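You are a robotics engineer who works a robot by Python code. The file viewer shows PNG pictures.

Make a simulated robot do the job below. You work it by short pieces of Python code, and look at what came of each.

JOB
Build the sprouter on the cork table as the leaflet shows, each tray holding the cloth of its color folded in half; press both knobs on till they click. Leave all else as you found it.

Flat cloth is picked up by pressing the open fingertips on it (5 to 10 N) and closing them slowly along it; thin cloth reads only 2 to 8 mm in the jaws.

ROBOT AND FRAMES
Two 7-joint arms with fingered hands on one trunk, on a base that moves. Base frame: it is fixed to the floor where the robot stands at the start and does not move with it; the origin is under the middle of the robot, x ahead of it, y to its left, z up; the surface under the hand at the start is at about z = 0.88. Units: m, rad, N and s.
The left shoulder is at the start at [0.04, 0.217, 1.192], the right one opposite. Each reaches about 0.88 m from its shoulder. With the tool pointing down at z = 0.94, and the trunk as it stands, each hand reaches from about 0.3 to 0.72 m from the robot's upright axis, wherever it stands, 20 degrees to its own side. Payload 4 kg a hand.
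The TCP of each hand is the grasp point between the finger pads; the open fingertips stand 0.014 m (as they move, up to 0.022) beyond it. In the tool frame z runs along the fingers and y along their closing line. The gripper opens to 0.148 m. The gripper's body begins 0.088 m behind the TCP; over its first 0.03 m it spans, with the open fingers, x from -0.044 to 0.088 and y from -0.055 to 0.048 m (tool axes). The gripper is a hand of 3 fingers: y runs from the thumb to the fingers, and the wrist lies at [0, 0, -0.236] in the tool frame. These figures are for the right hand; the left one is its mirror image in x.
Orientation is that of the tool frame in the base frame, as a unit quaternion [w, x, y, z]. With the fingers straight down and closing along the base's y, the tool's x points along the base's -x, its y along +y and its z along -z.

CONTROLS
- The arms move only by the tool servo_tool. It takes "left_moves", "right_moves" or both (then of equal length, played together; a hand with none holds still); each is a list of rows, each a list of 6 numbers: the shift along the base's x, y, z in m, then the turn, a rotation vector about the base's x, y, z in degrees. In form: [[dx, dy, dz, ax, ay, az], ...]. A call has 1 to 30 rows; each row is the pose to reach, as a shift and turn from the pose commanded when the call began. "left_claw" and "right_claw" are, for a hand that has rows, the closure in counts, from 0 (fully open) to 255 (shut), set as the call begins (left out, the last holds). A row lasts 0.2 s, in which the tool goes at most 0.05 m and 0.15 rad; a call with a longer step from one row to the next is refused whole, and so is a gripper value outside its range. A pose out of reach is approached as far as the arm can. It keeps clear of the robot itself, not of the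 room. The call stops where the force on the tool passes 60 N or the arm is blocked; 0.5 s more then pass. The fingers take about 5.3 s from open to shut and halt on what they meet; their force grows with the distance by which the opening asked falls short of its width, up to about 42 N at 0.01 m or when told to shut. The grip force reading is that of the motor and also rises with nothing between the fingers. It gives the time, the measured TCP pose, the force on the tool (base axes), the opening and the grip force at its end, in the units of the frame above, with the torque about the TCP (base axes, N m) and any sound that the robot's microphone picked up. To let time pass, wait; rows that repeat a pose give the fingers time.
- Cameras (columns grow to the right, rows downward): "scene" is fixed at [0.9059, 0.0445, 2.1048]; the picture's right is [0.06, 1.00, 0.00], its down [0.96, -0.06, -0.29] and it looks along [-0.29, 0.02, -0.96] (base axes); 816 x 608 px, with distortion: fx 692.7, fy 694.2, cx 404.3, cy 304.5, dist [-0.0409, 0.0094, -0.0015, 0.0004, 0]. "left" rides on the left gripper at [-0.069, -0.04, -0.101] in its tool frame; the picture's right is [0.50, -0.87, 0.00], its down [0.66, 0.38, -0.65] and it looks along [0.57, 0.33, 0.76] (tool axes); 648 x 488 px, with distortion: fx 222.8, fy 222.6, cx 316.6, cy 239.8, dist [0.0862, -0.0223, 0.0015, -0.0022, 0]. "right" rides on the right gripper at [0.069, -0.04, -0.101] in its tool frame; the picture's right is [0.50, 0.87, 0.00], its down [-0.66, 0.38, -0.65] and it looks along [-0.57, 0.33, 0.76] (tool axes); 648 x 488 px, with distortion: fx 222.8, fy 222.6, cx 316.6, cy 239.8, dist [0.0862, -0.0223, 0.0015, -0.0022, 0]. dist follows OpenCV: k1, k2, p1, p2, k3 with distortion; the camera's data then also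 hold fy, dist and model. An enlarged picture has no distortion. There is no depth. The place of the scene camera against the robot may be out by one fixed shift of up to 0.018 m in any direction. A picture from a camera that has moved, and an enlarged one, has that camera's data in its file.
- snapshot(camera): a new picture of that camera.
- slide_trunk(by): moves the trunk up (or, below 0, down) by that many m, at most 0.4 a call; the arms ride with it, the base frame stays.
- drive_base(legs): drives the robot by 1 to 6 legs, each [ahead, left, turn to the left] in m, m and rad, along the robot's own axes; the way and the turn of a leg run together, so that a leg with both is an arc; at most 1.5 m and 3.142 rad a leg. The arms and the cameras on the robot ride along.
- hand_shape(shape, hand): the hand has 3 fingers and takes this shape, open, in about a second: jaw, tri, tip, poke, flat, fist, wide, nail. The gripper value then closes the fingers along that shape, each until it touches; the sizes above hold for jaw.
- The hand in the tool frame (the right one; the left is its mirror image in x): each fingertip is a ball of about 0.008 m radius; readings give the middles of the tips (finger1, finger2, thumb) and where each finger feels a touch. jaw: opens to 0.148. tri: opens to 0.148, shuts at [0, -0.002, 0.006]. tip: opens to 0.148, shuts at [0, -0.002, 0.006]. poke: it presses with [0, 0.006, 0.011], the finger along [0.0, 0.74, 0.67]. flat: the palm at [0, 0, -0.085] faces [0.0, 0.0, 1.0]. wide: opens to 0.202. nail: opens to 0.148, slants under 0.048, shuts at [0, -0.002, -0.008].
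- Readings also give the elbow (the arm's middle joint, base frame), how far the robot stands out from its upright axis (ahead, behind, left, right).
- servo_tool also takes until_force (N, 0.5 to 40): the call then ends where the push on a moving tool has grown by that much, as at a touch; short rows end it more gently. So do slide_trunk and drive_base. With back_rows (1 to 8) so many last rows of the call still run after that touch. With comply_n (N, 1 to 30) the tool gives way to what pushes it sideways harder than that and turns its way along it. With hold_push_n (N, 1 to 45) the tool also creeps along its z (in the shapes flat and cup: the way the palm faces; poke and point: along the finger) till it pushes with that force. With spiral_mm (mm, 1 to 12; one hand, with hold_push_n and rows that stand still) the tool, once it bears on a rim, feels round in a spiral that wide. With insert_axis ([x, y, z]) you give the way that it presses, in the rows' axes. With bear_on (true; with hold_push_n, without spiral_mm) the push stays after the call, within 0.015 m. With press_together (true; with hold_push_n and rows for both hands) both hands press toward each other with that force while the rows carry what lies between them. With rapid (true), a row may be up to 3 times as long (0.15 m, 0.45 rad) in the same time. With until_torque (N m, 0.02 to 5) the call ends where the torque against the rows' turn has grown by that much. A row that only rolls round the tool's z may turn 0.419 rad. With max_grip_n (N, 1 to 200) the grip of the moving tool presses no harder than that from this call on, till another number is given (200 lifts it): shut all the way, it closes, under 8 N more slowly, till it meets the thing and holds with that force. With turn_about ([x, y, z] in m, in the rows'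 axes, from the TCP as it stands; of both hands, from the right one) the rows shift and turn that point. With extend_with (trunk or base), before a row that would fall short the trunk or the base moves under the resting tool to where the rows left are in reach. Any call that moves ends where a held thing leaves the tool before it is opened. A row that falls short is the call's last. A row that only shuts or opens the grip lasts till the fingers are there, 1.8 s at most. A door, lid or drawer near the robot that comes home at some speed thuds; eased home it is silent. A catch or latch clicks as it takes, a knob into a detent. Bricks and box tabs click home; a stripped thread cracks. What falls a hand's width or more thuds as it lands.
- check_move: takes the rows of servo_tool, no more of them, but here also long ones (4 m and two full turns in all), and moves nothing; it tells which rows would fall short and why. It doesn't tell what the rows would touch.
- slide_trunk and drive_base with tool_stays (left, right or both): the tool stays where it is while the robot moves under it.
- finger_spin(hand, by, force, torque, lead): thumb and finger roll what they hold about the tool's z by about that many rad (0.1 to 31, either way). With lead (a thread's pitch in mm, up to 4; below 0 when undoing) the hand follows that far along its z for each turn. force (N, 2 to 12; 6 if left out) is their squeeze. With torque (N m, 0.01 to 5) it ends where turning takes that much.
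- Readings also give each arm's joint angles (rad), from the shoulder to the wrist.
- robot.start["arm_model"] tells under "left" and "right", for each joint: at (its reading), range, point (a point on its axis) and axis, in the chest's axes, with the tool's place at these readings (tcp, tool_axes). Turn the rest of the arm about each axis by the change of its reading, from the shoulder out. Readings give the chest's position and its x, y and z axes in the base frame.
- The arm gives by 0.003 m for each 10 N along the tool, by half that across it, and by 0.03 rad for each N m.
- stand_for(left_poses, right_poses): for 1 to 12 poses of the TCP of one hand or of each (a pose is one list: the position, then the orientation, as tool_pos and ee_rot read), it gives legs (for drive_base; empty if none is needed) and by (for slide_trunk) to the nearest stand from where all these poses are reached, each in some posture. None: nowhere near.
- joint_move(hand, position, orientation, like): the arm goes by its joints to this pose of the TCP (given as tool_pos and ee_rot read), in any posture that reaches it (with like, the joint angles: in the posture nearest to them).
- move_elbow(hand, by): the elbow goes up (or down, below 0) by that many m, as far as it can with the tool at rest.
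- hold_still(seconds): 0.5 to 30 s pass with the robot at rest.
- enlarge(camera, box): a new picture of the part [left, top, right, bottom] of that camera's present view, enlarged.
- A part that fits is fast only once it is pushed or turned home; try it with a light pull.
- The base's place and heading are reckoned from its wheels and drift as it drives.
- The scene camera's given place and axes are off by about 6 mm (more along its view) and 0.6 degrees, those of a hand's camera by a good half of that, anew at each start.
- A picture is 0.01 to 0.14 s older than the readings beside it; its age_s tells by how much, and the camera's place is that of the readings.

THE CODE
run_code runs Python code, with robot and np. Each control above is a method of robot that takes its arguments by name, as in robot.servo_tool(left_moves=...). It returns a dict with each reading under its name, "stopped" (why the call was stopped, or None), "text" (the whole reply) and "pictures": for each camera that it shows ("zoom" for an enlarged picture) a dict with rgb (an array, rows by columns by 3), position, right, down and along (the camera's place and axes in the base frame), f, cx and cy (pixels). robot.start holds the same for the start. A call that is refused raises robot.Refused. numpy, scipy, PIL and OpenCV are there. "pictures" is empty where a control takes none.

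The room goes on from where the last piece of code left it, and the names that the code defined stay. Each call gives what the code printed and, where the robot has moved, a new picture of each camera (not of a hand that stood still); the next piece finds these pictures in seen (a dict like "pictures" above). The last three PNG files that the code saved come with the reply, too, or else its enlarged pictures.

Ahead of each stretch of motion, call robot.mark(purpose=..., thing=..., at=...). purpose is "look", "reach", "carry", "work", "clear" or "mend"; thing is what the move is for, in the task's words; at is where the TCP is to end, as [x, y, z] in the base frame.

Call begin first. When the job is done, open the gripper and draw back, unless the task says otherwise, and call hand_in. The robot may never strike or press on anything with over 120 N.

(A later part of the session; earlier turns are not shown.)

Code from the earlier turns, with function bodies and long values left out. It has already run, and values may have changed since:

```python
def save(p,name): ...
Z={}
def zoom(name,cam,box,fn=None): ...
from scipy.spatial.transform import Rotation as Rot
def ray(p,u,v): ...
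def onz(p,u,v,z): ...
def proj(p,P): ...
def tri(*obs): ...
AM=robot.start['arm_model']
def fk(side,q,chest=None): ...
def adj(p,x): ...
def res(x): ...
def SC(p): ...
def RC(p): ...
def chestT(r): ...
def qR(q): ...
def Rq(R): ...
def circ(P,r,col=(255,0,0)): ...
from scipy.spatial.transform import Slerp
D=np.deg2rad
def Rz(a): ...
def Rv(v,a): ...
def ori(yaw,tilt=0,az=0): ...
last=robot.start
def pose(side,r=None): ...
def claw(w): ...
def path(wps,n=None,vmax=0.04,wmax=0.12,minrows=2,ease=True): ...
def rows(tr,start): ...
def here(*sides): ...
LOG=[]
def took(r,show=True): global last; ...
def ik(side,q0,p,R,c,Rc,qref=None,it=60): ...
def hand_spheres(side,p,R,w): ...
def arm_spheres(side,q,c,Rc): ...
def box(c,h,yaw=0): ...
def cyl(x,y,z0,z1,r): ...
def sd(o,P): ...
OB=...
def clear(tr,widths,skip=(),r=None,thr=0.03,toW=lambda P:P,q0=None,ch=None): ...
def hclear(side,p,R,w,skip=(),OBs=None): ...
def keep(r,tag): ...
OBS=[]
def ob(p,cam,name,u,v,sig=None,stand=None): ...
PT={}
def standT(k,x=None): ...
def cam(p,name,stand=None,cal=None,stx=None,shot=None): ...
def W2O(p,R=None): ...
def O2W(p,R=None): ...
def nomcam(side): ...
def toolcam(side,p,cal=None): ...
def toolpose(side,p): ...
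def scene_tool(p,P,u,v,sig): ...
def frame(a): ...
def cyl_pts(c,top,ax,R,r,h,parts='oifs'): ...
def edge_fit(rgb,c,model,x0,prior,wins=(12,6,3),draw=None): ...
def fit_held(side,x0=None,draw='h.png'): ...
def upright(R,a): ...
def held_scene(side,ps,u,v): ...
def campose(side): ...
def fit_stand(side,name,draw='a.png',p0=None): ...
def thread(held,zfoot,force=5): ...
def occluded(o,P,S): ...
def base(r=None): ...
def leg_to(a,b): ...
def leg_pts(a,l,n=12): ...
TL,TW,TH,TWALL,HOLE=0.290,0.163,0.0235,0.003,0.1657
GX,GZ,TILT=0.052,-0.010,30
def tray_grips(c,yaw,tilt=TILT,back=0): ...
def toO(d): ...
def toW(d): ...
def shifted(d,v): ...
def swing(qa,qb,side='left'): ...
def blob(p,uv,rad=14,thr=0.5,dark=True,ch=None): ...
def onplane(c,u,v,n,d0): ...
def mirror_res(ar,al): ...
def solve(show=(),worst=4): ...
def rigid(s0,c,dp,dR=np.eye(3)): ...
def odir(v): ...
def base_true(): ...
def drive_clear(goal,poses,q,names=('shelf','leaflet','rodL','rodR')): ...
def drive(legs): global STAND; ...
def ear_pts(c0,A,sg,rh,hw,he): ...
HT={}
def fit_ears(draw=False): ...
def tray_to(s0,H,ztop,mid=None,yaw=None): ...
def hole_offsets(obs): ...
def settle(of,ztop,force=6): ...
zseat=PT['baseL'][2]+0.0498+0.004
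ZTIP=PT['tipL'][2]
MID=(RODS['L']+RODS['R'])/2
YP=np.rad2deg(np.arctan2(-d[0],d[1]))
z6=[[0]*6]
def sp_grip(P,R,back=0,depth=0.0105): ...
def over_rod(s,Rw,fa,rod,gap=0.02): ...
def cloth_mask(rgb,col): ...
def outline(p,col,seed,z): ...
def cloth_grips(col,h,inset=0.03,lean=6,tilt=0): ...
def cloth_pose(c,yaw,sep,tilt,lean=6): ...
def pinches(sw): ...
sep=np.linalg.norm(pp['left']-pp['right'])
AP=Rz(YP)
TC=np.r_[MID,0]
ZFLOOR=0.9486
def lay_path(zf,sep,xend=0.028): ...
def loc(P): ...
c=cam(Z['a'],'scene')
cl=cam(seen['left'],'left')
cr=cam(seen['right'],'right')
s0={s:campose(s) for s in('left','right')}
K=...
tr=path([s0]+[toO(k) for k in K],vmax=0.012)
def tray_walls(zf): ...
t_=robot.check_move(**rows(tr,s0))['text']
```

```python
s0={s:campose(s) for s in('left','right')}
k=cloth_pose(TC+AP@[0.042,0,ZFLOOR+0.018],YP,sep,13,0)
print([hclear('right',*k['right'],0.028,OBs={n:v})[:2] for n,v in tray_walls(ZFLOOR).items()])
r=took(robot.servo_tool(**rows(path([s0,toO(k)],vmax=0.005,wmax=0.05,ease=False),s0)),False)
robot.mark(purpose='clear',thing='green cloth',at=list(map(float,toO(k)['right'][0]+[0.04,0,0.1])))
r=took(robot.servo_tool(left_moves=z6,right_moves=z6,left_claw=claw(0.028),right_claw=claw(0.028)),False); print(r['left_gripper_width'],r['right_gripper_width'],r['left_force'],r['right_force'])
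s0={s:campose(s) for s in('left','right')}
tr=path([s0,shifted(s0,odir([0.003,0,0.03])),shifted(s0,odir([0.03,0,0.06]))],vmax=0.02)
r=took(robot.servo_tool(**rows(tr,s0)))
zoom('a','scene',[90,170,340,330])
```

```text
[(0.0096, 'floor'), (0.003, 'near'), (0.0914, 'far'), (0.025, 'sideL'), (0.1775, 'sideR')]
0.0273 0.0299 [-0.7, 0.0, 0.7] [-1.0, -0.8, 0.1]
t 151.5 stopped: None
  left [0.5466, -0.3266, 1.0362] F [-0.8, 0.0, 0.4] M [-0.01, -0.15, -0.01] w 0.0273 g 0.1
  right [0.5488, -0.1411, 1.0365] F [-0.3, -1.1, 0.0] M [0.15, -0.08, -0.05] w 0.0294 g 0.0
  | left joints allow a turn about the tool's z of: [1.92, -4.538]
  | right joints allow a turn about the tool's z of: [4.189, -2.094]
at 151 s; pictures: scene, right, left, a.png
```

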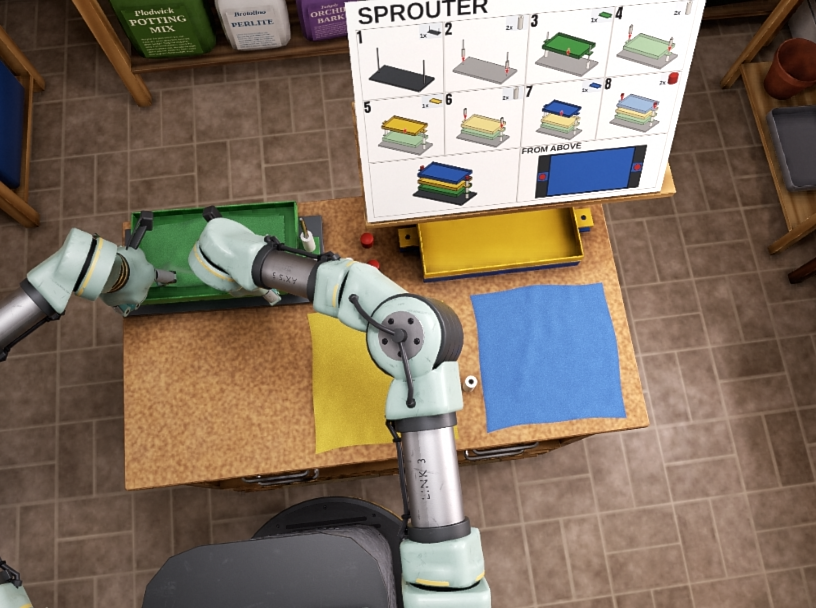

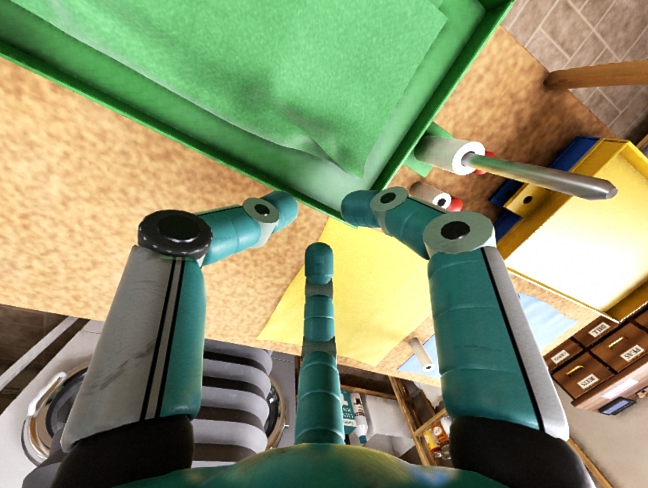

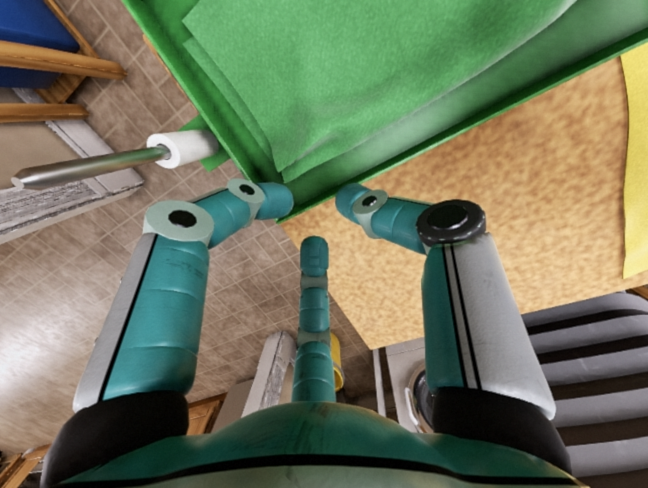

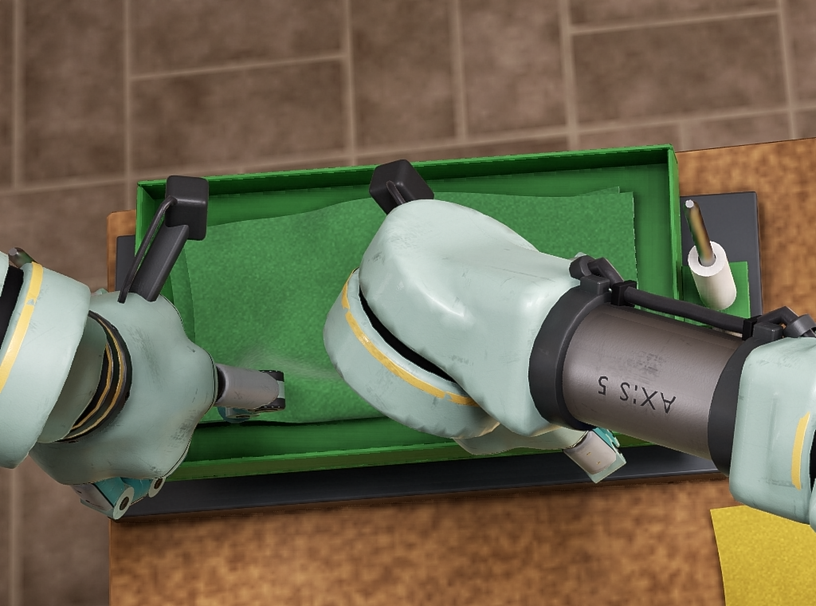

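```python
def chest_at(b,z=None):
    A=Rz(np.rad2deg(b[2])); return np.r_[b[:2],z or last['chest position'][2]]+A@[0.0045,0,0],A
cY=np.array([0.4068,0.2671,0.953-0.0235])
for y in(0.03,0.06,0.09,0.12):
    b=np.array([0.8155-0.063*y+0.305,y,D(183.3)]); c_,A=chest_at(b); out=[]
    for nm,g in(('pick',tray_grips(cY-[0,0,0.0235],3.77)),('high',tray_grips(np.r_[MID,1.12],YP)),('seat',tray_grips(np.r_[MID,1.02],YP))):
        out.append((nm,[round(float(np.linalg.norm(g[s][0]-0.236*g[s][1][:,2]-c_-A@np.array(AM[s]['point'][1]))),3) for s in('left','right')]))
    shl=c_+A@np.array(AM['left']['point'][1])
    print(y,out,'B',round(float(np.linalg.norm(shl-np.r_[PT['B'][:2],0.92]+ori(0,15,-10)[:,2]*0.242)),3),'blue',round(float(np.linalg.norm(shl-[0.648,0.225,1.13])),3))
```

```text
0.03 [('pick', [0.618, 0.554]), ('high', [0.508, 0.562]), ('seat', [0.509, 0.562])] B 0.596 blue 0.622
0.06 [('pick', [0.602, 0.543]), ('high', [0.519, 0.578]), ('seat', [0.519, 0.579])] B 0.587 blue 0.601
0.09 [('pick', [0.586, 0.534]), ('high', [0.531, 0.596]), ('seat', [0.531, 0.597])] B 0.578 blue 0.581
0.12 [('pick', [0.572, 0.526]), ('high', [0.544, 0.615]), ('seat', [0.544, 0.616])] B 0.572 blue 0.562
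at 151 s; pictures: none, as the robot has not moved
```

```python
S_M=np.array([1.116,0.075,D(183.3)])
def as_if(d,goal):
    "world poses now that become d once the base stands at goal"
    a=base_true(); B=Rz(np.rad2deg(a[2]-goal[2])); return {s:(np.r_[a[:2],0]+B@(p-np.r_[goal[:2],0]),B@R) for s,(p,R) in d.items()}
s0={s:campose(s) for s in('left','right')}
low=shifted(tray_grips(cY,3.77,back=0.04),Rz(3.77)@[0.12,0,0.045]); lo=as_if(low,S_M); print({s:v[0] for s,v in lo.items()})
mid={s:(toW(s0)[s][0]+[0.085,0.07 if s=='left' else 0.1,0.0],Slerp([0,1],Rot.from_matrix([toW(s0)[s][1],lo[s][1]]))(0.5).as_matrix()) for s in s0}
tr=path([s0,toO(mid),toO(lo)]); print(len(tr)); qs=clear(tr,0.035,toW=O2W,thr=0.04)
leg=drive_clear(S_M,tr[-1],qs,names=('shelf','leaflet','rodL','built','spF','stack'))
robot.mark(purpose='reach',thing='yellow tray',at=list(map(float,toO(tray_grips(cY,3.77))['right'][0])))
r=took(robot.servo_tool(**rows(tr,s0),left_claw=claw(0.035),right_claw=claw(0.035)),False)
if not r['stopped']: r=drive([leg])
zoom('s8','scene',[100,180,340,330])
```

```text
{'right': array([0.604 , 0.2464, 1.0043]), 'left': array([ 0.6207, -0.0501,  1.0043])}
14
left ik err 0.0001 q [ 1.59 -0.02 -1.79  1.73 -2.66  1.77 -0.28]
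right ik err 0.0002 q [ 2.02  1.21 -2.36  2.05 -2.36  0.99 -0.78]
 clear: {}
leg [-0.001 -0.187  0.01 ] {'shelf': (0.092, 'cam'), 'leaflet': (0.102, 'cam'), 'rodL': (0.149, 'fk'), 'built': (0.095, 'ftip'), 'spF': (0.1, 'fd'), 'stack': (0.117, 'ftip')}
t 158.0 stopped: None
  left [0.6507, 0.1409, 1.0044] F [-0.9, -0.4, 0.9] M [0.02, -0.23, -0.08] w 0.0333 g 0.2
  right [0.6402, 0.4359, 1.0038] F [-0.3, -2.2, 0.0] M [0.29, -0.09, -0.17] w 0.0361 g 0.0
stand 4 [   1.1217    0.0748 -176.3887]
at 158 s; pictures: scene, right, left, s8.png
```

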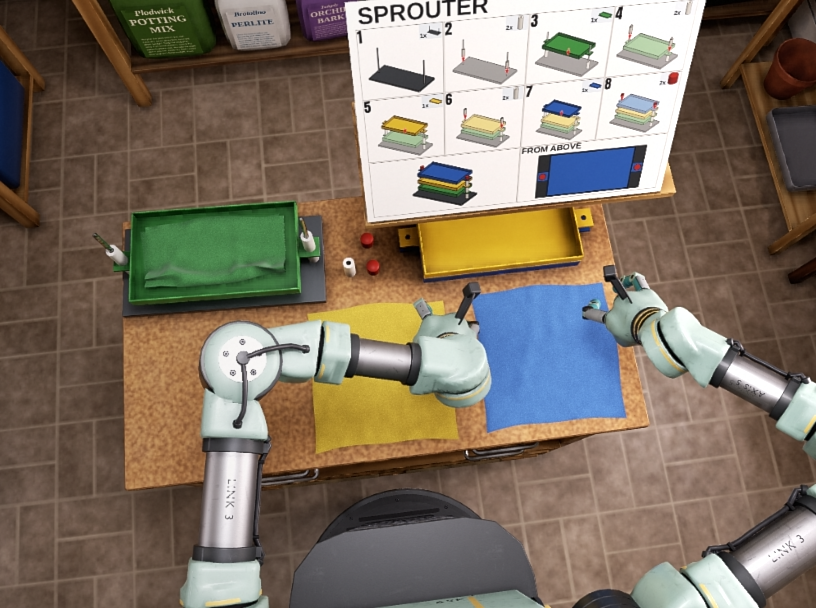

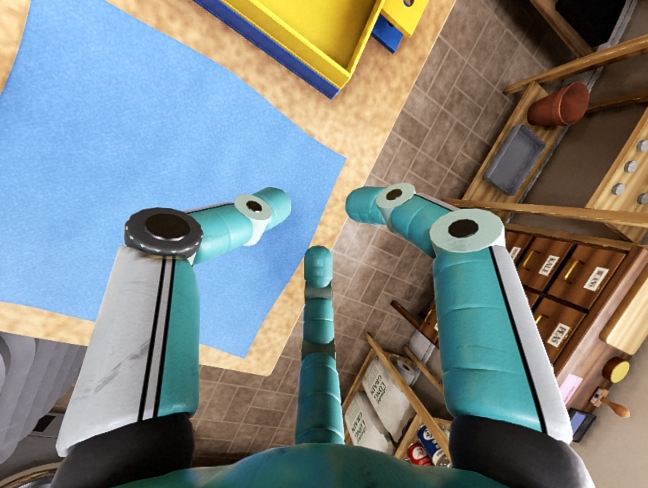

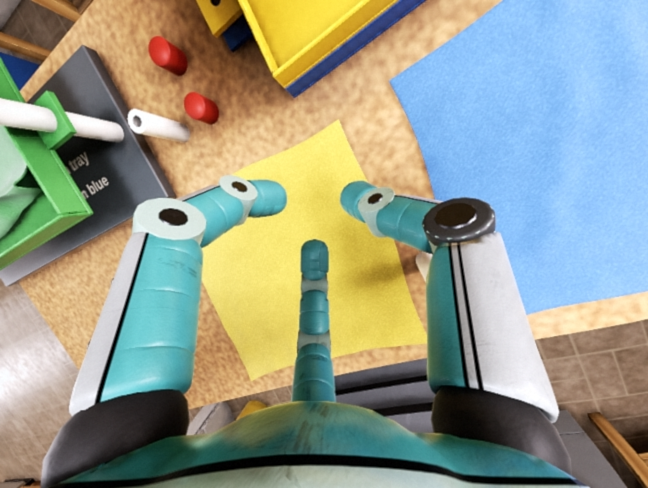

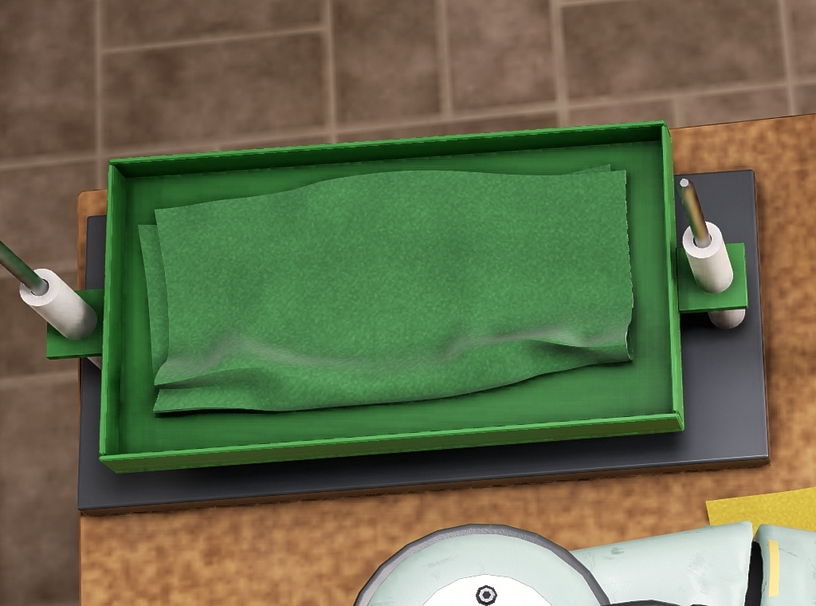

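```python
def cam_from(r,side,stand):
    T,R=pose(side,r); n=nomcam(side); p={**{k:v for k,v in seen[side].items() if k!='rgb'},'position':T+R@n['position'],'right':R@n['right'],'down':R@n['down'],'along':R@n['along']}
    return cam(p,side,stand)
r151=[x for x in LOG if abs(x['t']-151.5)<0.06][-1]; cl=cam_from(r151,'left',3); cr=cam_from(r151,'right',3); cs=cam(Z['s8'],'scene')
for a,b in(((cs,155,385),(cl,277,172)),((cs,154,410),(cl,286,180)),((cs,155,209),(cl,183,21)),((cs,139,224),(cl,183,44)),((cs,626,170),(cr,446,21)),((cs,628,360),(cr,364,178)),((cs,527,340),(cr,300,146))):
    P,e=tri(a,b); print(loc(P).round(3),e)
for n,uv in dict(b2=(346,158),b3=(247,358)).items(): ob(seen['right'],'right',n,*uv,1.0)
for n,uv in dict(B=(135.5,120.5),y2=(338,120),b1=(390,79),y4=(252,380),pl_nL=(83,45)).items(): ob(seen['left'],'left',n,*uv,1.0)
solve(show=['B','F'])
print(onz(cam(seen['right'],'right'),408,3,0.9106),onz(cam(seen['left'],'left'),215,3,0.9106),PT['earR'],PT['earL'])
```

```text
[ 0.044 -0.12   0.02 ] [0.0006, 0.0006]
[ 0.054 -0.122  0.009] [0.001, 0.001]
[-0.049 -0.118  0.029] [0.0004, 0.0004]
[-0.054 -0.136  0.001] [0.0005, 0.0005]
[-0.064  0.122  0.004] [0.0001, 0.0001]
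[0.045 0.123 0.018] [0.0042, 0.0042]
[0.042 0.071 0.036] [0.0031, 0.0031]
{'scene': [-0.0081, 0.0079, -0.004, 0.0124, -0.0076, -0.0005], 'right': [-0.0012, -0.001, 0.0061, 0.0026, -0.0001, -0.0002], 'left': [0.0011, 0.002, 0.0049, -0.0039, 0.0053, 0.0001]}
stand 4 [-0.0362  0.0124  0.033  -0.0002] [0.0012 0.002  0.0029 0.0006]
  B [ 0.4699 -0.008   0.9311] +- [0.0004 0.0006 0.0012]
  F [0.6957 0.1936 0.9311] +- [0.001  0.0012 0.0012]
worst [(2.0, 'tr_fL', 'right'), (1.9, 'g4', 'left'), (1.6, 'y1', 'right'), (1.5, 'g4', 'right')]
[0.3997 0.4343 0.9106] [0.4204 0.1003 0.9106] [0.3957 0.4327 0.934 ] [0.4175 0.1014 0.934 ]
at 158 s; pictures: none, as the robot has not moved
```

```python
s0={s:campose(s) for s in('left','right')}
cY=np.array([0.4068,0.2671,0.9295])
pre=tray_grips(cY,3.77,back=0.04)
tr=path([s0,toO(shifted(pre,[0.04,0,0.012])),toO(pre)],vmax=0.025); clear(tr,0.035,toW=O2W)
t_=robot.check_move(**rows(tr,s0))['text']; print(t_.split('\n')[0])
if t_.startswith('every row'):
    r=took(robot.servo_tool(**rows(tr,s0)))
    zoom('r9','right',[270,80,430,250]); zoom('l9','left',[205,80,365,250])
```

```text
left ik err 0.0001 q [ 1.5  -0.06 -1.83  1.21 -2.5   1.42 -0.52]
right ik err 0.0002 q [ 1.7   0.92 -2.13  1.54 -2.12  0.83 -0.95]
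 clear: {'l-stack': (0.015, 'ftip', 7), 'r-stack': (0.015, 'ftip', 7)}
every row is in reach
t 160.2 stopped: None
  left [0.5289, 0.1314, 0.9597] F [-0.9, -0.4, 0.9] M [0.03, -0.21, -0.05] w 0.0333 g 0.0
  right [0.5192, 0.4267, 0.9607] F [0.1, -1.8, -0.1] M [0.24, -0.01, -0.16] w 0.0361 g 0.0
  | left joints allow a turn about the tool's z of: [2.793, -3.665]
  | right joints allow a turn about the tool's z of: [4.712, -2.269]
at 160 s; pictures: scene, right, left, r9.png, l9.png
```

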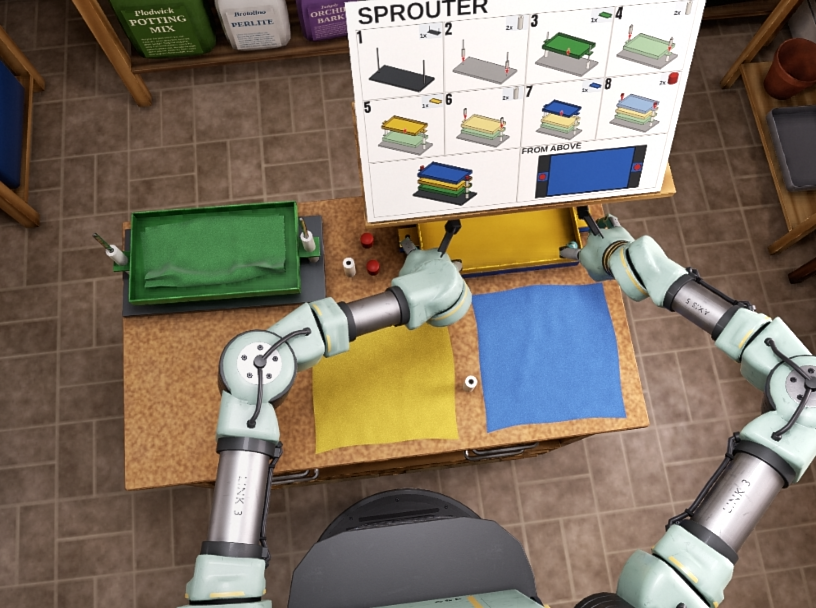

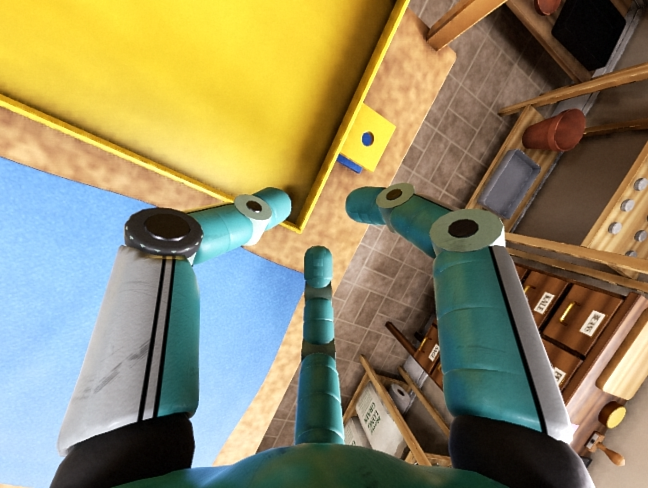

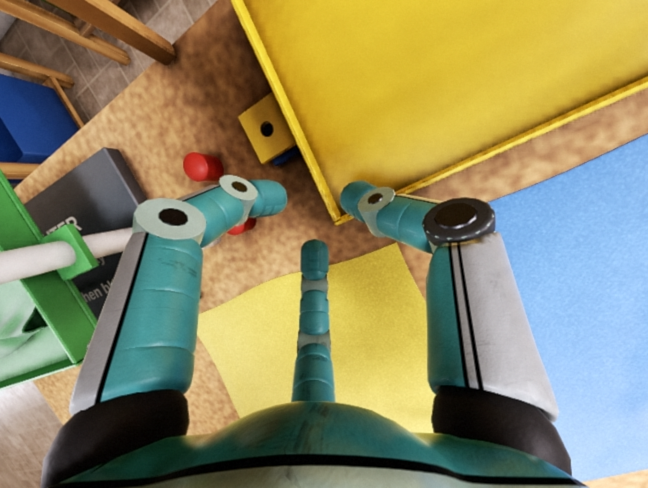

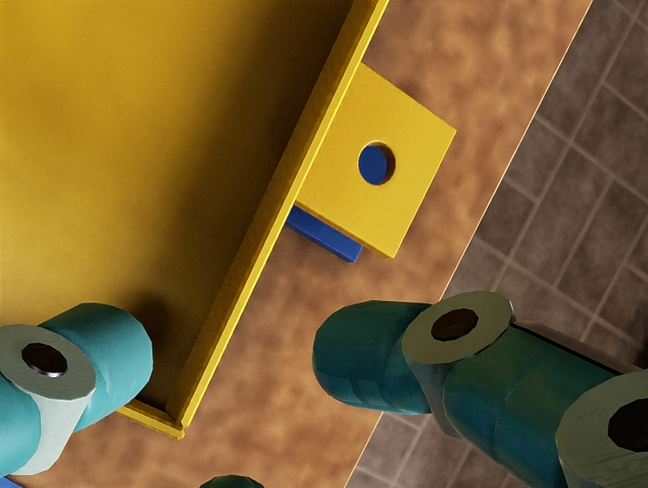

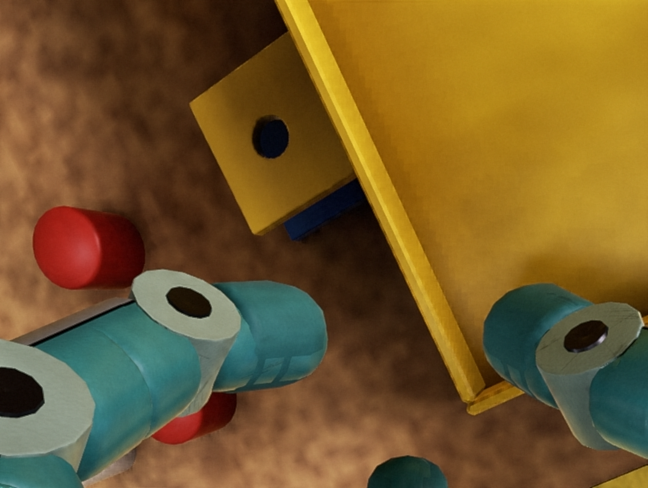

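```python
def tray_grips(c,yaw,tilt=TILT,back=0):
    A=Rz(yaw); out={}
    for s,sg,yw in(('right',1,0),('left',-1,180)):
        R=ori(yaw+yw,tilt,yaw); g=np.array(c)+A@[GX,sg*(TL/2-TWALL/2),GZ]
        out[s]=(g-R@[0,-0.002 if not back else -0.005,0.006+back],R)
    return out
hr=onz(cam(Z['r9'],'right'),377,163,0.9105); hl=onz(cam(Z['l9'],'left'),270,136,0.9105); print(hr,hl,np.linalg.norm(hr-hl))
ob(seen['right'],'right','b2',304,273,1.5); ob(seen['left'],'left','y2',398,243,1.0); ob(seen['left'],'left','pl_nL',103,147,1.0)
cY=np.r_[(hr+hl)[:2]/2,0.9295+0.001]; d=hr-hl; yY=np.rad2deg(np.arctan2(-d[0],d[1])); print(cY,yY)
s0={s:campose(s) for s in('left','right')}; gp=tray_grips(cY,yY)
tr=path([s0,toO(tray_grips(cY,yY,back=0.02)),toO(gp)],vmax=0.012)
r=took(robot.servo_tool(**rows(tr,s0),until_force=5))
if not r['stopped']:
    r=took(robot.servo_tool(left_moves=z6,right_moves=z6,left_claw=255,right_claw=255,max_grip_n=40))
    for s,h in(('right',hr),('left',hl)):
        T,R=O2W(*campose(s)); HT[s]=R.T@(h-T); print(s,HT[s])
```

```text
[0.3967 0.433  0.9105] [0.4176 0.1021 0.9105] 0.3315857775866527
[0.4072 0.2676 0.9305] 3.607211027639208
t 162.8 stopped: None
  left [0.5084, 0.1349, 0.9259] F [-0.9, -0.6, 0.4] M [0.05, -0.17, -0.07] w 0.0333 g 0.0
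  right [0.5003, 0.4251, 0.926] F [0.4, -2.0, 0.4] M [0.28, -0.03, -0.17] w 0.0361 g 0.1
  | left joints allow a turn about the tool's z of: [2.618, -3.84]
  | right joints allow a turn about the tool's z of: [4.712, -2.269]
t 165.2 stopped: None
  left [0.5085, 0.1352, 0.9257] F [-1.0, 0.0, 0.4] M [0.06, -0.18, -0.05] w 0.0039 g 40.0
  right [0.501, 0.4253, 0.9264] F [0.4, -2.7, 0.1] M [0.35, -0.04, -0.14] w 0.0052 g 40.1
  | left_mean force: [-0.93, -1.13, 0.54]
  | left_touch: [-, -, [-0.0002, -0.0023, 0.0043]]
  | right_mean force: [0.37, -1.18, 0.55]
  | right_touch: [-, -, [-0.0007, -0.002, 0.004]]
  | left joints allow a turn about the tool's z of: [2.618, -3.84]
  | right joints allow a turn about the tool's z of: [4.712, -2.269]
right [0.0402 0.0205 0.0412]
left [-0.04    0.0199  0.0401]
at 165 s; pictures: scene, right, left
```

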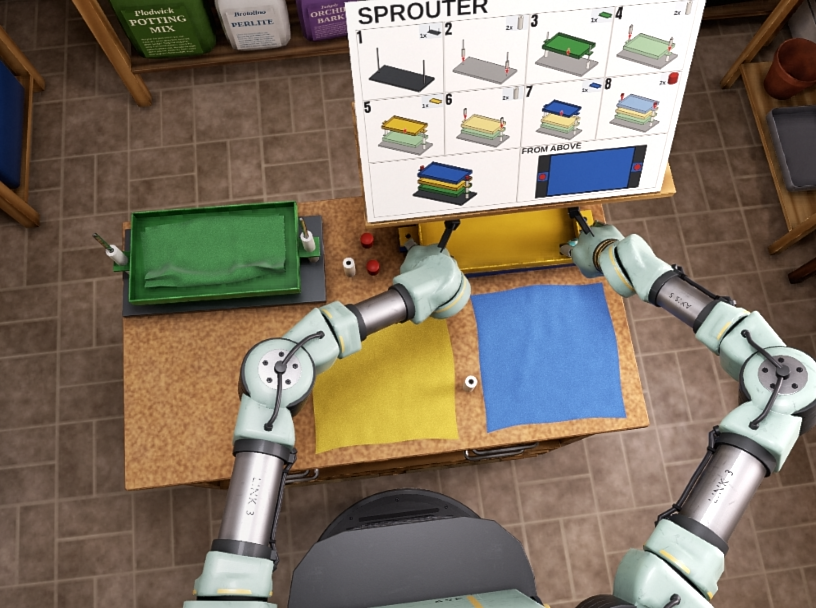

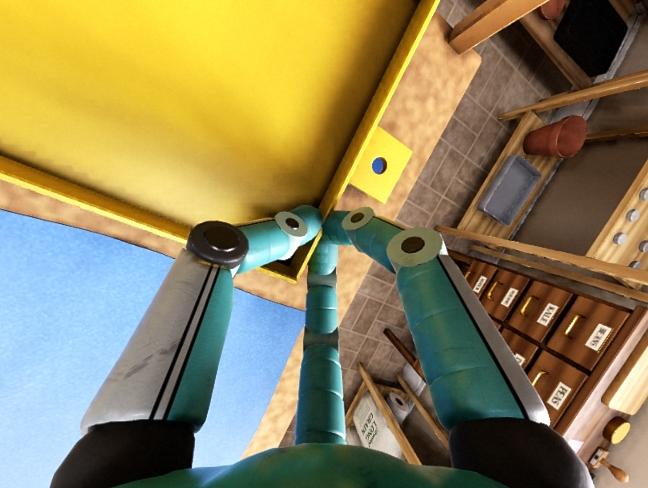

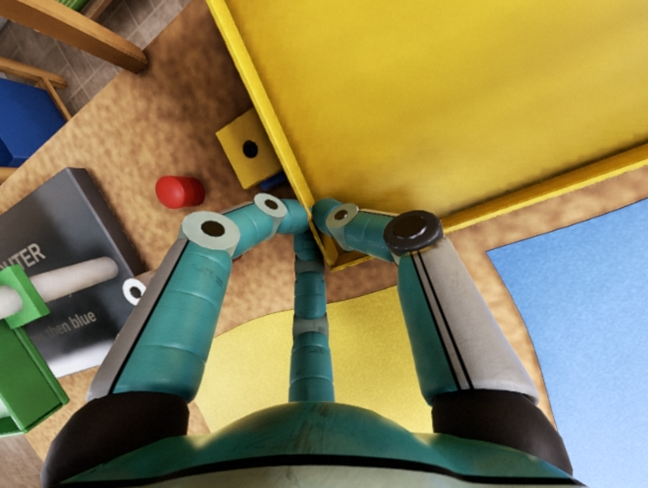

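```python
def holes_now(s0): return {s:O2W(p+R@HT[s]) for s,(p,R) in s0.items()}
def carry_tray(s0):
    H=holes_now(s0); m=(H['left']+H['right'])/2; d=H['right']-H['left']; y0=np.rad2deg(np.arctan2(-d[0],d[1])); sw=toW(s0)
    at=lambda P,f:toO(rigid(sw,m,np.array(P)-m,Rz((YP-y0)*f)))
    return path([s0,at(m+[0.003,0,0.016],0),at(m+[0.06,0.003,0.04],0),at([0.535,0.245,1.03],0),at([0.556,0.16,1.104],0.1),at([0.556,-0.12,1.108],0.8),at([0.51,-0.222,1.106],1),at([*MID,ZTIP+0.026],1)],vmax=0.036)
s0={s:campose(s) for s in('left','right')}
tr=carry_tray(s0); print(len(tr)); clear(tr,0.004,toW=O2W,skip=('stack',),thr=0.04)
t_=robot.check_move(**rows(tr,s0))['text']; print(t_.split('\n')[0])
if t_.startswith('every row') and len(tr)<=30:
    robot.mark(purpose='carry',thing='yellow tray onto the rods',at=list(map(float,toO(tray_grips(np.r_[MID,1.023],YP))['right'][0])))
    r=took(robot.servo_tool(**rows(tr,s0)))
    H=fit_ears(True)
```

```text
25
left ik err 0.0002 q [ 1.84  1.   -1.85  1.43 -1.97  1.24 -1.49]
right ik err 0.0001 q [ 1.83 -0.22 -1.87  1.04 -2.13  1.49 -0.66]
 clear: {'l-shelf': (0.04, 'body236', 0), 'l-table': (0.033, 'ftip', 0), 'r-table': (0.033, 'ftip', 0)}
every row is in reach
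t 170.9 stopped: None
  left [0.5273, -0.3784, 1.1156] F [-0.7, 1.8, -0.3] M [-0.01, -0.2, -0.04] w 0.0039 g 39.9
  right [0.5314, -0.0882, 1.1171] F [0.7, -4.0, -1.6] M [0.36, 0.03, -0.17] w 0.0052 g 40.0
  | left_touch: [-, -, [-0.0001, -0.0021, 0.0035]]
  | right_touch: [-, -, [-0.0002, -0.0023, 0.0031]]
  | left joints allow a turn about the tool's z of: [1.571, -4.887]
  | right joints allow a turn about the tool's z of: [4.014, -2.269]
right hole [ 0.4455 -0.0759  1.1011  1.8881] (0.52, 0.74) in tool [0.0396 0.0212 0.0408]
left hole [ 0.452  -0.4072  1.1013  0.2365] (0.75, 0.59) in tool [-0.0407  0.0182  0.0396]
spacing 0.3312910783173545
at 171 s; pictures: scene, right, left, right.png, left.png
```

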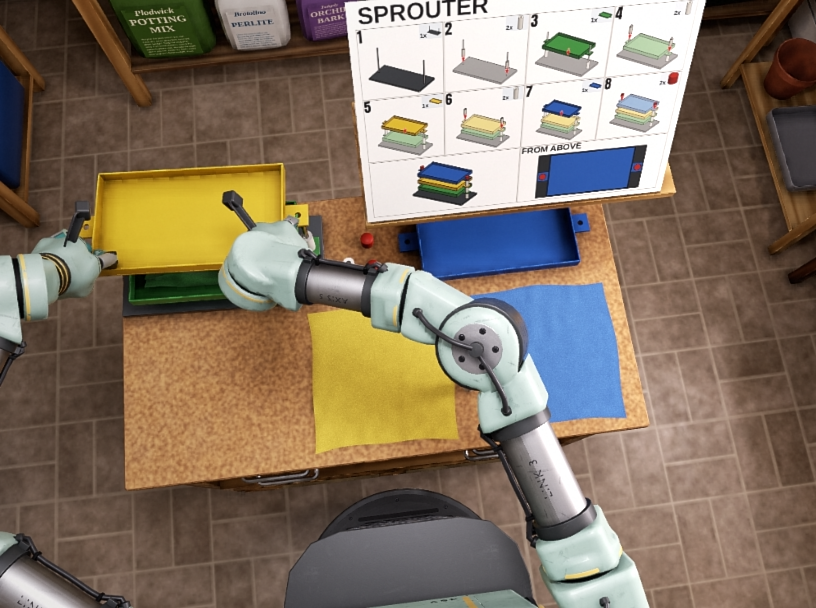

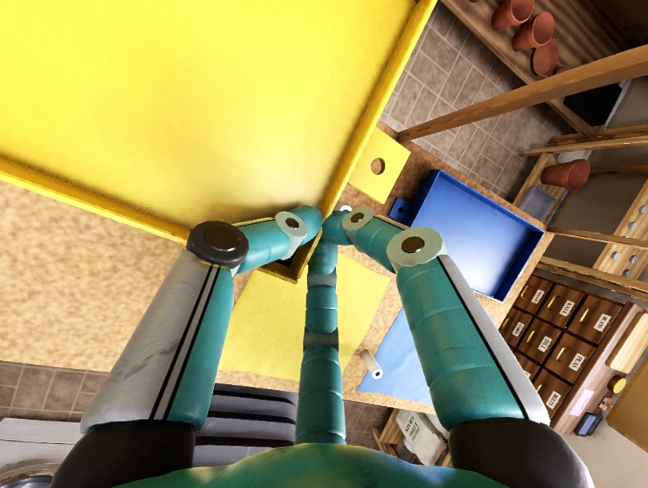

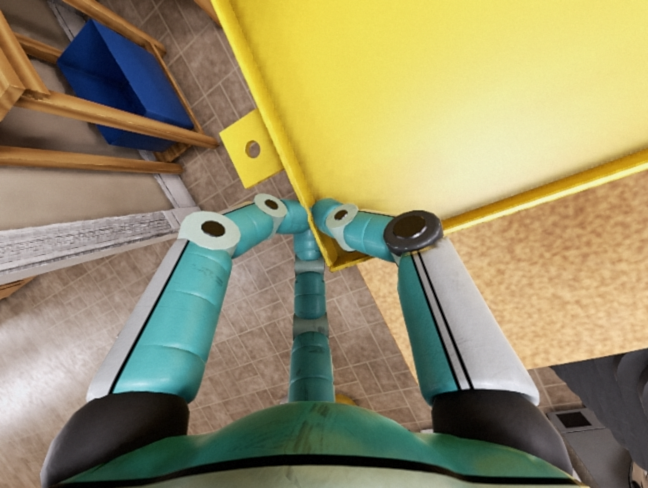

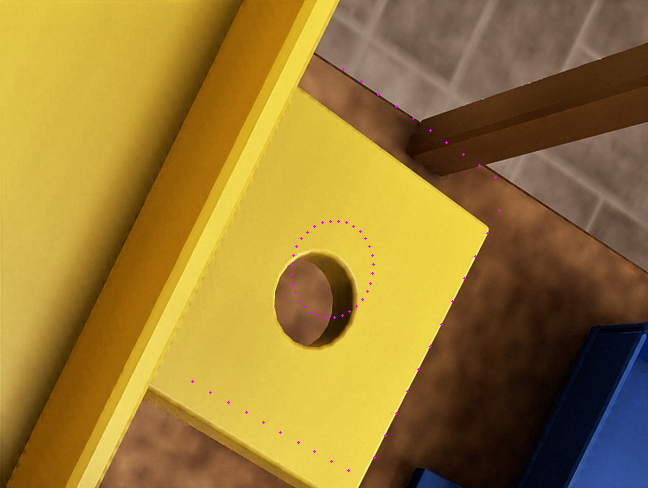

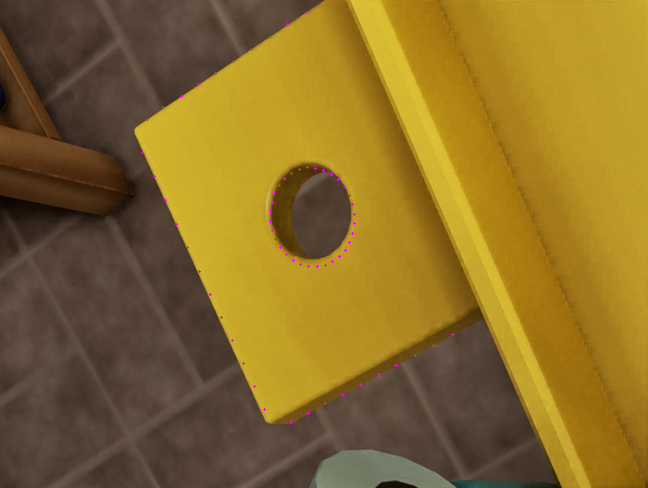

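```python
BX={'right':[335,110,425,200],'left':[210,110,300,200]}
def ez(s): return robot.enlarge(camera=s,box=BX[s])['pictures']['zoom']
def set_holes(uvs):
    H={}
    for s,uv in uvs.items():
        p=ez(s); T,R=O2W(*toolpose(s,p)); H[s]=onz(cam(p,s),*uv,(T+R@HT[s])[2]); HT[s]=R.T@(H[s]-T)
    print(H,np.linalg.norm(H['left']-H['right'])); return H
H=set_holes({'right':(316,299),'left':(310,210)})
ob(seen['right'],'right','F',379.5,372,1.0); ob(seen['right'],'right','y2',393,275,1.0); ob(seen['right'],'right','b1',413,299,3)
OBS.pop()
solve(worst=3)
H=set_holes({'right':(316,299),'left':(310,210)})
s0={s:campose(s) for s in('left','right')}
tr=path([s0,tray_to(s0,H,ZTIP+0.018),tray_to(s0,H,ZTIP+0.007)],vmax=0.008,ease=False)
r=took(robot.servo_tool(**rows(tr,s0),until_force=5))
zoom('a','right',BX['right']);zoom('b','left',BX['left'])
```

```text
{'right': array([ 0.4491, -0.076 ,  1.1011]), 'left': array([ 0.4513, -0.407 ,  1.1013])} 0.3310168389710067
{'scene': [-0.0078, 0.008, -0.0046, 0.0121, -0.0073, -0.001], 'right': [-0.0011, -0.0012, 0.0063, 0.0018, -0.0009, 0.0004], 'left': [0.0011, 0.002, 0.0052, -0.0029, 0.0051, 0.0003]}
stand 4 [-0.0353  0.0128  0.0335 -0.0003] [0.001  0.0018 0.0026 0.0005]
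worst [(4.0, 'b2', 'right'), (2.9, 'y2', 'right'), (2.0, 'tr_fL', 'right')]
{'right': array([ 0.45  , -0.0759,  1.101 ]), 'left': array([ 0.4522, -0.4069,  1.1012])} 0.33100549929905215
t 173.2 stopped: None
  left [0.5255, -0.3733, 1.0961] F [-1.3, 0.1, 0.1] M [-0.05, -0.32, 0.0] w 0.0039 g 39.7
  right [0.5246, -0.0832, 1.096] F [0.3, -1.5, -1.4] M [0.25, -0.07, -0.09] w 0.0052 g 40.4
  | left_touch: [-, -, [0.0002, -0.002, 0.0034]]
  | right_touch: [-, -, [-0.0009, -0.0022, 0.0038]]
  | left joints allow a turn about the tool's z of: [1.571, -4.887]
  | right joints allow a turn about the tool's z of: [4.014, -2.443]
at 173 s; pictures: scene, right, left, a.png, b.png
```

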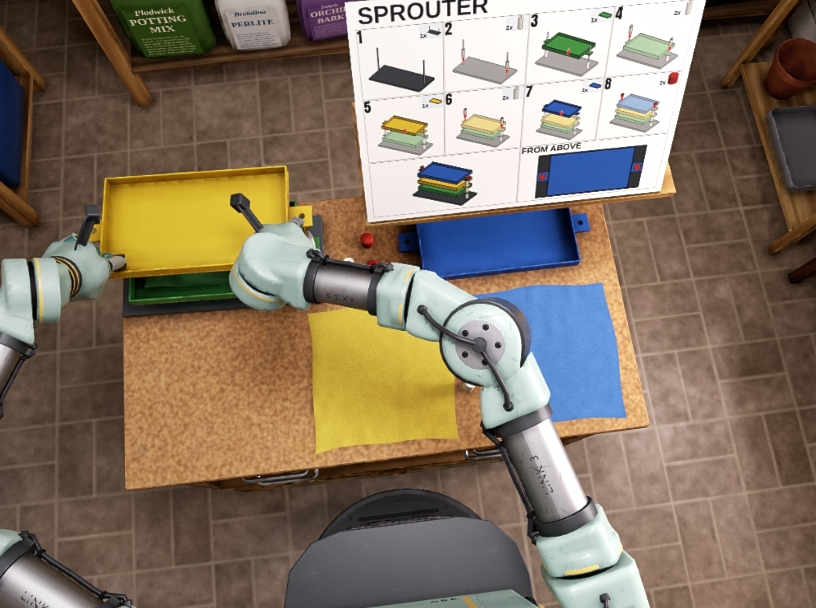

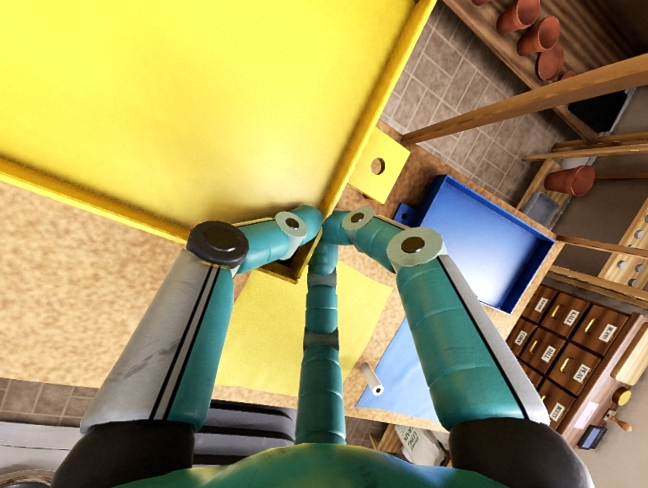

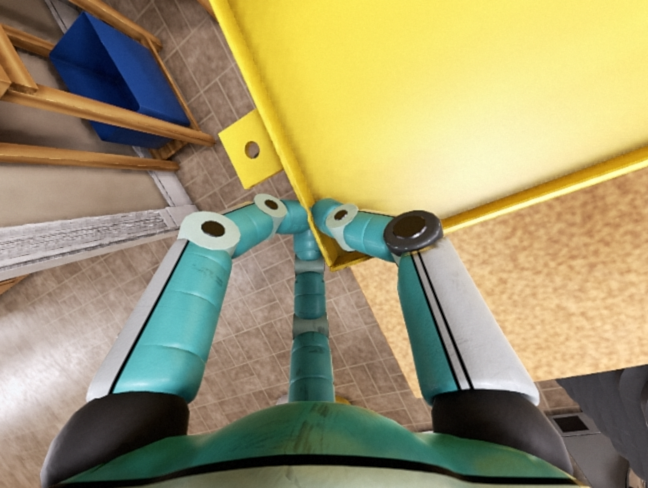

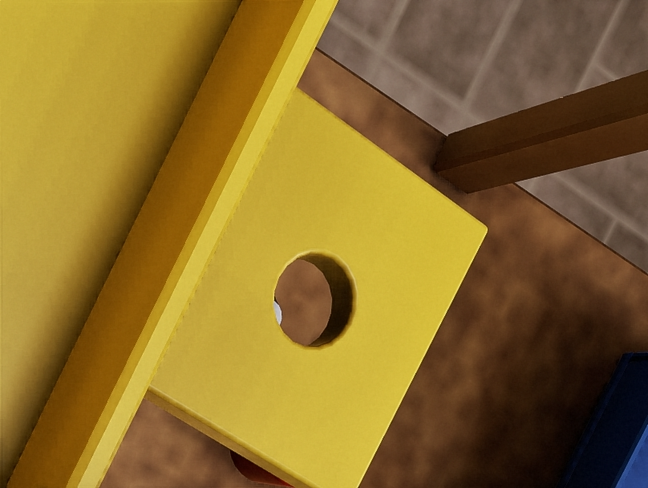

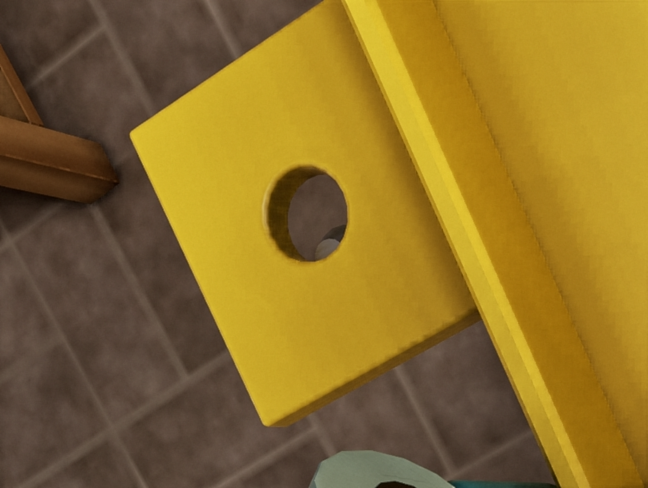

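```python
of=hole_offsets([('right',Z['a'],(266.5,316),(315,299)),('left',Z['b'],(329,257),(306,213))])
ob(Z['a'],'right','tipL',266.5,316,3); ob(Z['b'],'left','tipR',329,257,3)
OBS[:]=[o for o in OBS if not(o['name']=='b2' and abs(o['uv'][0]-304)<0.1)]
zseat2=zseat+0.0538
if max(np.linalg.norm((t-h)[:2]) for t,h in of)<0.006: r=settle(of,zseat2-0.001)
solve(show=['tipL','tipR','B','F'],worst=3)
```

```text
right tip [ 0.4456 -0.0739  1.074 ] hole [ 0.4429 -0.0723  1.0799] off [ 0.0027 -0.0017 -0.0059]
left tip [ 0.4536 -0.4061  1.074 ] hole [ 0.4507 -0.4031  1.0816] off [ 0.0028 -0.003  -0.0075]
shift [ 0.0028 -0.0023 -0.    ] turn 0.023506889866613218
t 177.3 stopped: None
  left [0.5292, -0.3757, 1.0191] F [-1.4, 0.8, 1.8] M [-0.11, -0.26, 0.05] w 0.0039 g 40.8
  right [0.5274, -0.0857, 1.02] F [1.0, -1.7, 3.4] M [0.3, -0.02, -0.11] w 0.0052 g 40.4
  | left_touch: [-, -, [0.0007, -0.0015, 0.0034]]
  | right_touch: [-, -, [0.0007, -0.002, 0.0041]]
  | left joints allow a turn about the tool's z of: [1.745, -4.887]
  | right joints allow a turn about the tool's z of: [3.84, -2.443]
{'scene': [-0.0073, 0.0078, -0.0042, 0.0123, -0.007, -0.001], 'right': [-0.0012, -0.0012, 0.0061, 0.0019, -0.0005, 0.0006], 'left': [0.0011, 0.0019, 0.005, -0.0037, 0.0058, -0.0006]}
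stand 4 [-0.0362  0.0106  0.0305 -0.0004] [0.0008 0.0014 0.0019 0.0005]
  tipL [ 0.4437 -0.0741  1.0739] +- [0.0004 0.0005 0.001 ]
  tipR [ 0.4514 -0.4061  1.0739] +- [0.0006 0.0005 0.001 ]
  B [ 0.4699 -0.008   0.9312] +- [0.0004 0.0005 0.0011]
  F [0.6956 0.1935 0.9312] +- [0.001  0.0011 0.0011]
worst [(3.1, 'y2', 'right'), (2.0, 'tr_fL', 'right'), (2.0, 'g4', 'left')]
at 177 s; pictures: scene, right, left
```

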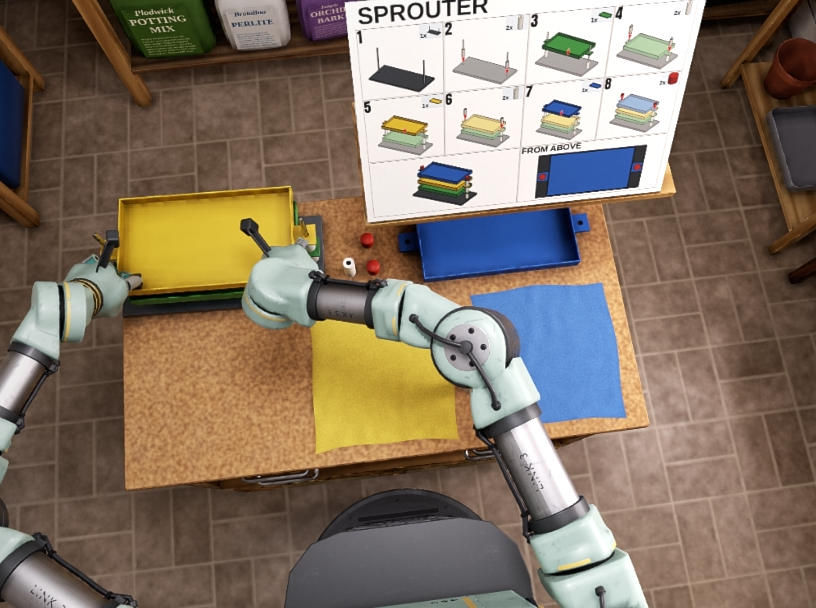

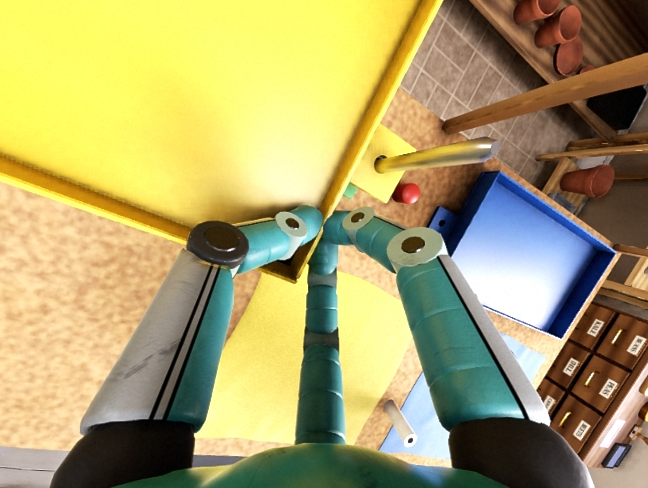

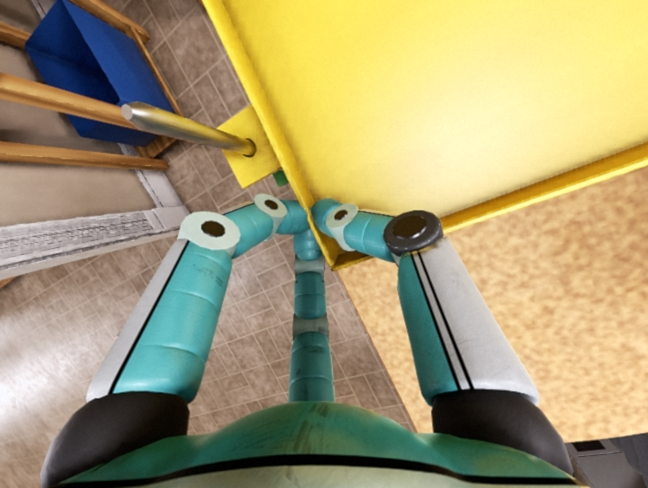

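```python
RODS={'L':PT['tipL'][:2].copy(),'R':PT['tipR'][:2].copy()}
OB['built']=box([*MID,0.984],[0.0815,0.145,0.039],YP); OB['stack']=box([0.407,0.267,0.894],[0.082,0.145,0.012],3.77)
OB['ears']=box([*MID,0.9745],[0.018,0.1815,0.029],YP)
near={k:OB[k] for k in('shelf','leaflet','rodL','built','ears','knB','knA','stack')}
out=[]
for yaw in range(120,300,10):
  for az in(-20,-10,0,10,20):
    R=ori(yaw,15,az); g=sp_grip(PT['B'],R,0,0.012)[0]
    b=min(hclear('left',g-R[:,2]*h+np.array([0.02,0,0])*max(0,h-0.04)/0.05,R,0.04,OBs=near) for h in(0,0.025,0.05,0.075,0.1))
    out.append((b,yaw,az))
for o in sorted(out,reverse=True)[:10]: print(o)
print([o for o in out if o[1] in(180,190,200) and o[2]==0])
```

```text
((0.012, 'knB', 'thumbtip'), 150, -20)
((0.0119, 'built', 'fk'), 140, -20)
((0.0097, 'knB', 'thumbtip'), 160, -20)
((0.0092, 'built', 'fk'), 130, -20)
((0.0087, 'knB', 'thumbtip'), 170, -20)
((0.0071, 'ears', 'fd'), 120, -20)
((0.0039, 'ears', 'fk'), 180, -20)
((0.0033, 'shelf', 'body236'), 180, -10)
((0.0033, 'shelf', 'body236'), 170, -10)
((0.0033, 'shelf', 'body236'), 160, -10)
[((-0.0065, 'shelf', 'body236'), 180, 0), ((-0.0065, 'shelf', 'body236'), 190, 0), ((-0.0065, 'shelf', 'body236'), 200, 0)]
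at 177 s; pictures: none, as the robot has not moved
```

```python
near.pop('knB'); out=[]
for tilt in(17,20):
 for yaw in range(130,200,10):
  for az in(-30,-20,-10):
    R=ori(yaw,tilt,az); g=sp_grip(PT['B'],R,0,0.012)[0]
    b=min(hclear('left',g-R[:,2]*h+np.array([dx,0,0]),R,0.04,OBs=near) for h,dx in((0,0),(0.015,0),(0.033,0),(0.04,0.03),(0.05,0.06),(0.07,0.1)))
    out.append((b,tilt,yaw,az,hclear('left',g,R,0.04,OBs={'k':OB['knB']})[0]))
for o in sorted(out,reverse=True)[:10]: print(o)
```

```text
((0.0203, 'ears', 'palm'), 20, 160, -20, 0.0097)
((0.0199, 'shelf', 'body236'), 20, 160, -10, 0.0083)
((0.0199, 'built', 'fk'), 20, 150, -10, 0.0105)
((0.0175, 'ears', 'palm'), 17, 160, -20, 0.0097)
((0.0158, 'built', 'fk'), 20, 140, -10, 0.0138)
((0.0157, 'built', 'fk'), 20, 150, -20, 0.0116)
((0.0156, 'ears', 'fk'), 20, 170, -10, 0.0075)
((0.0155, 'ears', 'palm'), 17, 150, -20, 0.0118)
((0.0155, 'ears', 'fk'), 20, 160, -30, 0.0112)
((0.0137, 'ears', 'palm'), 17, 160, -30, 0.0109)
at 177 s; pictures: none, as the robot has not moved
```

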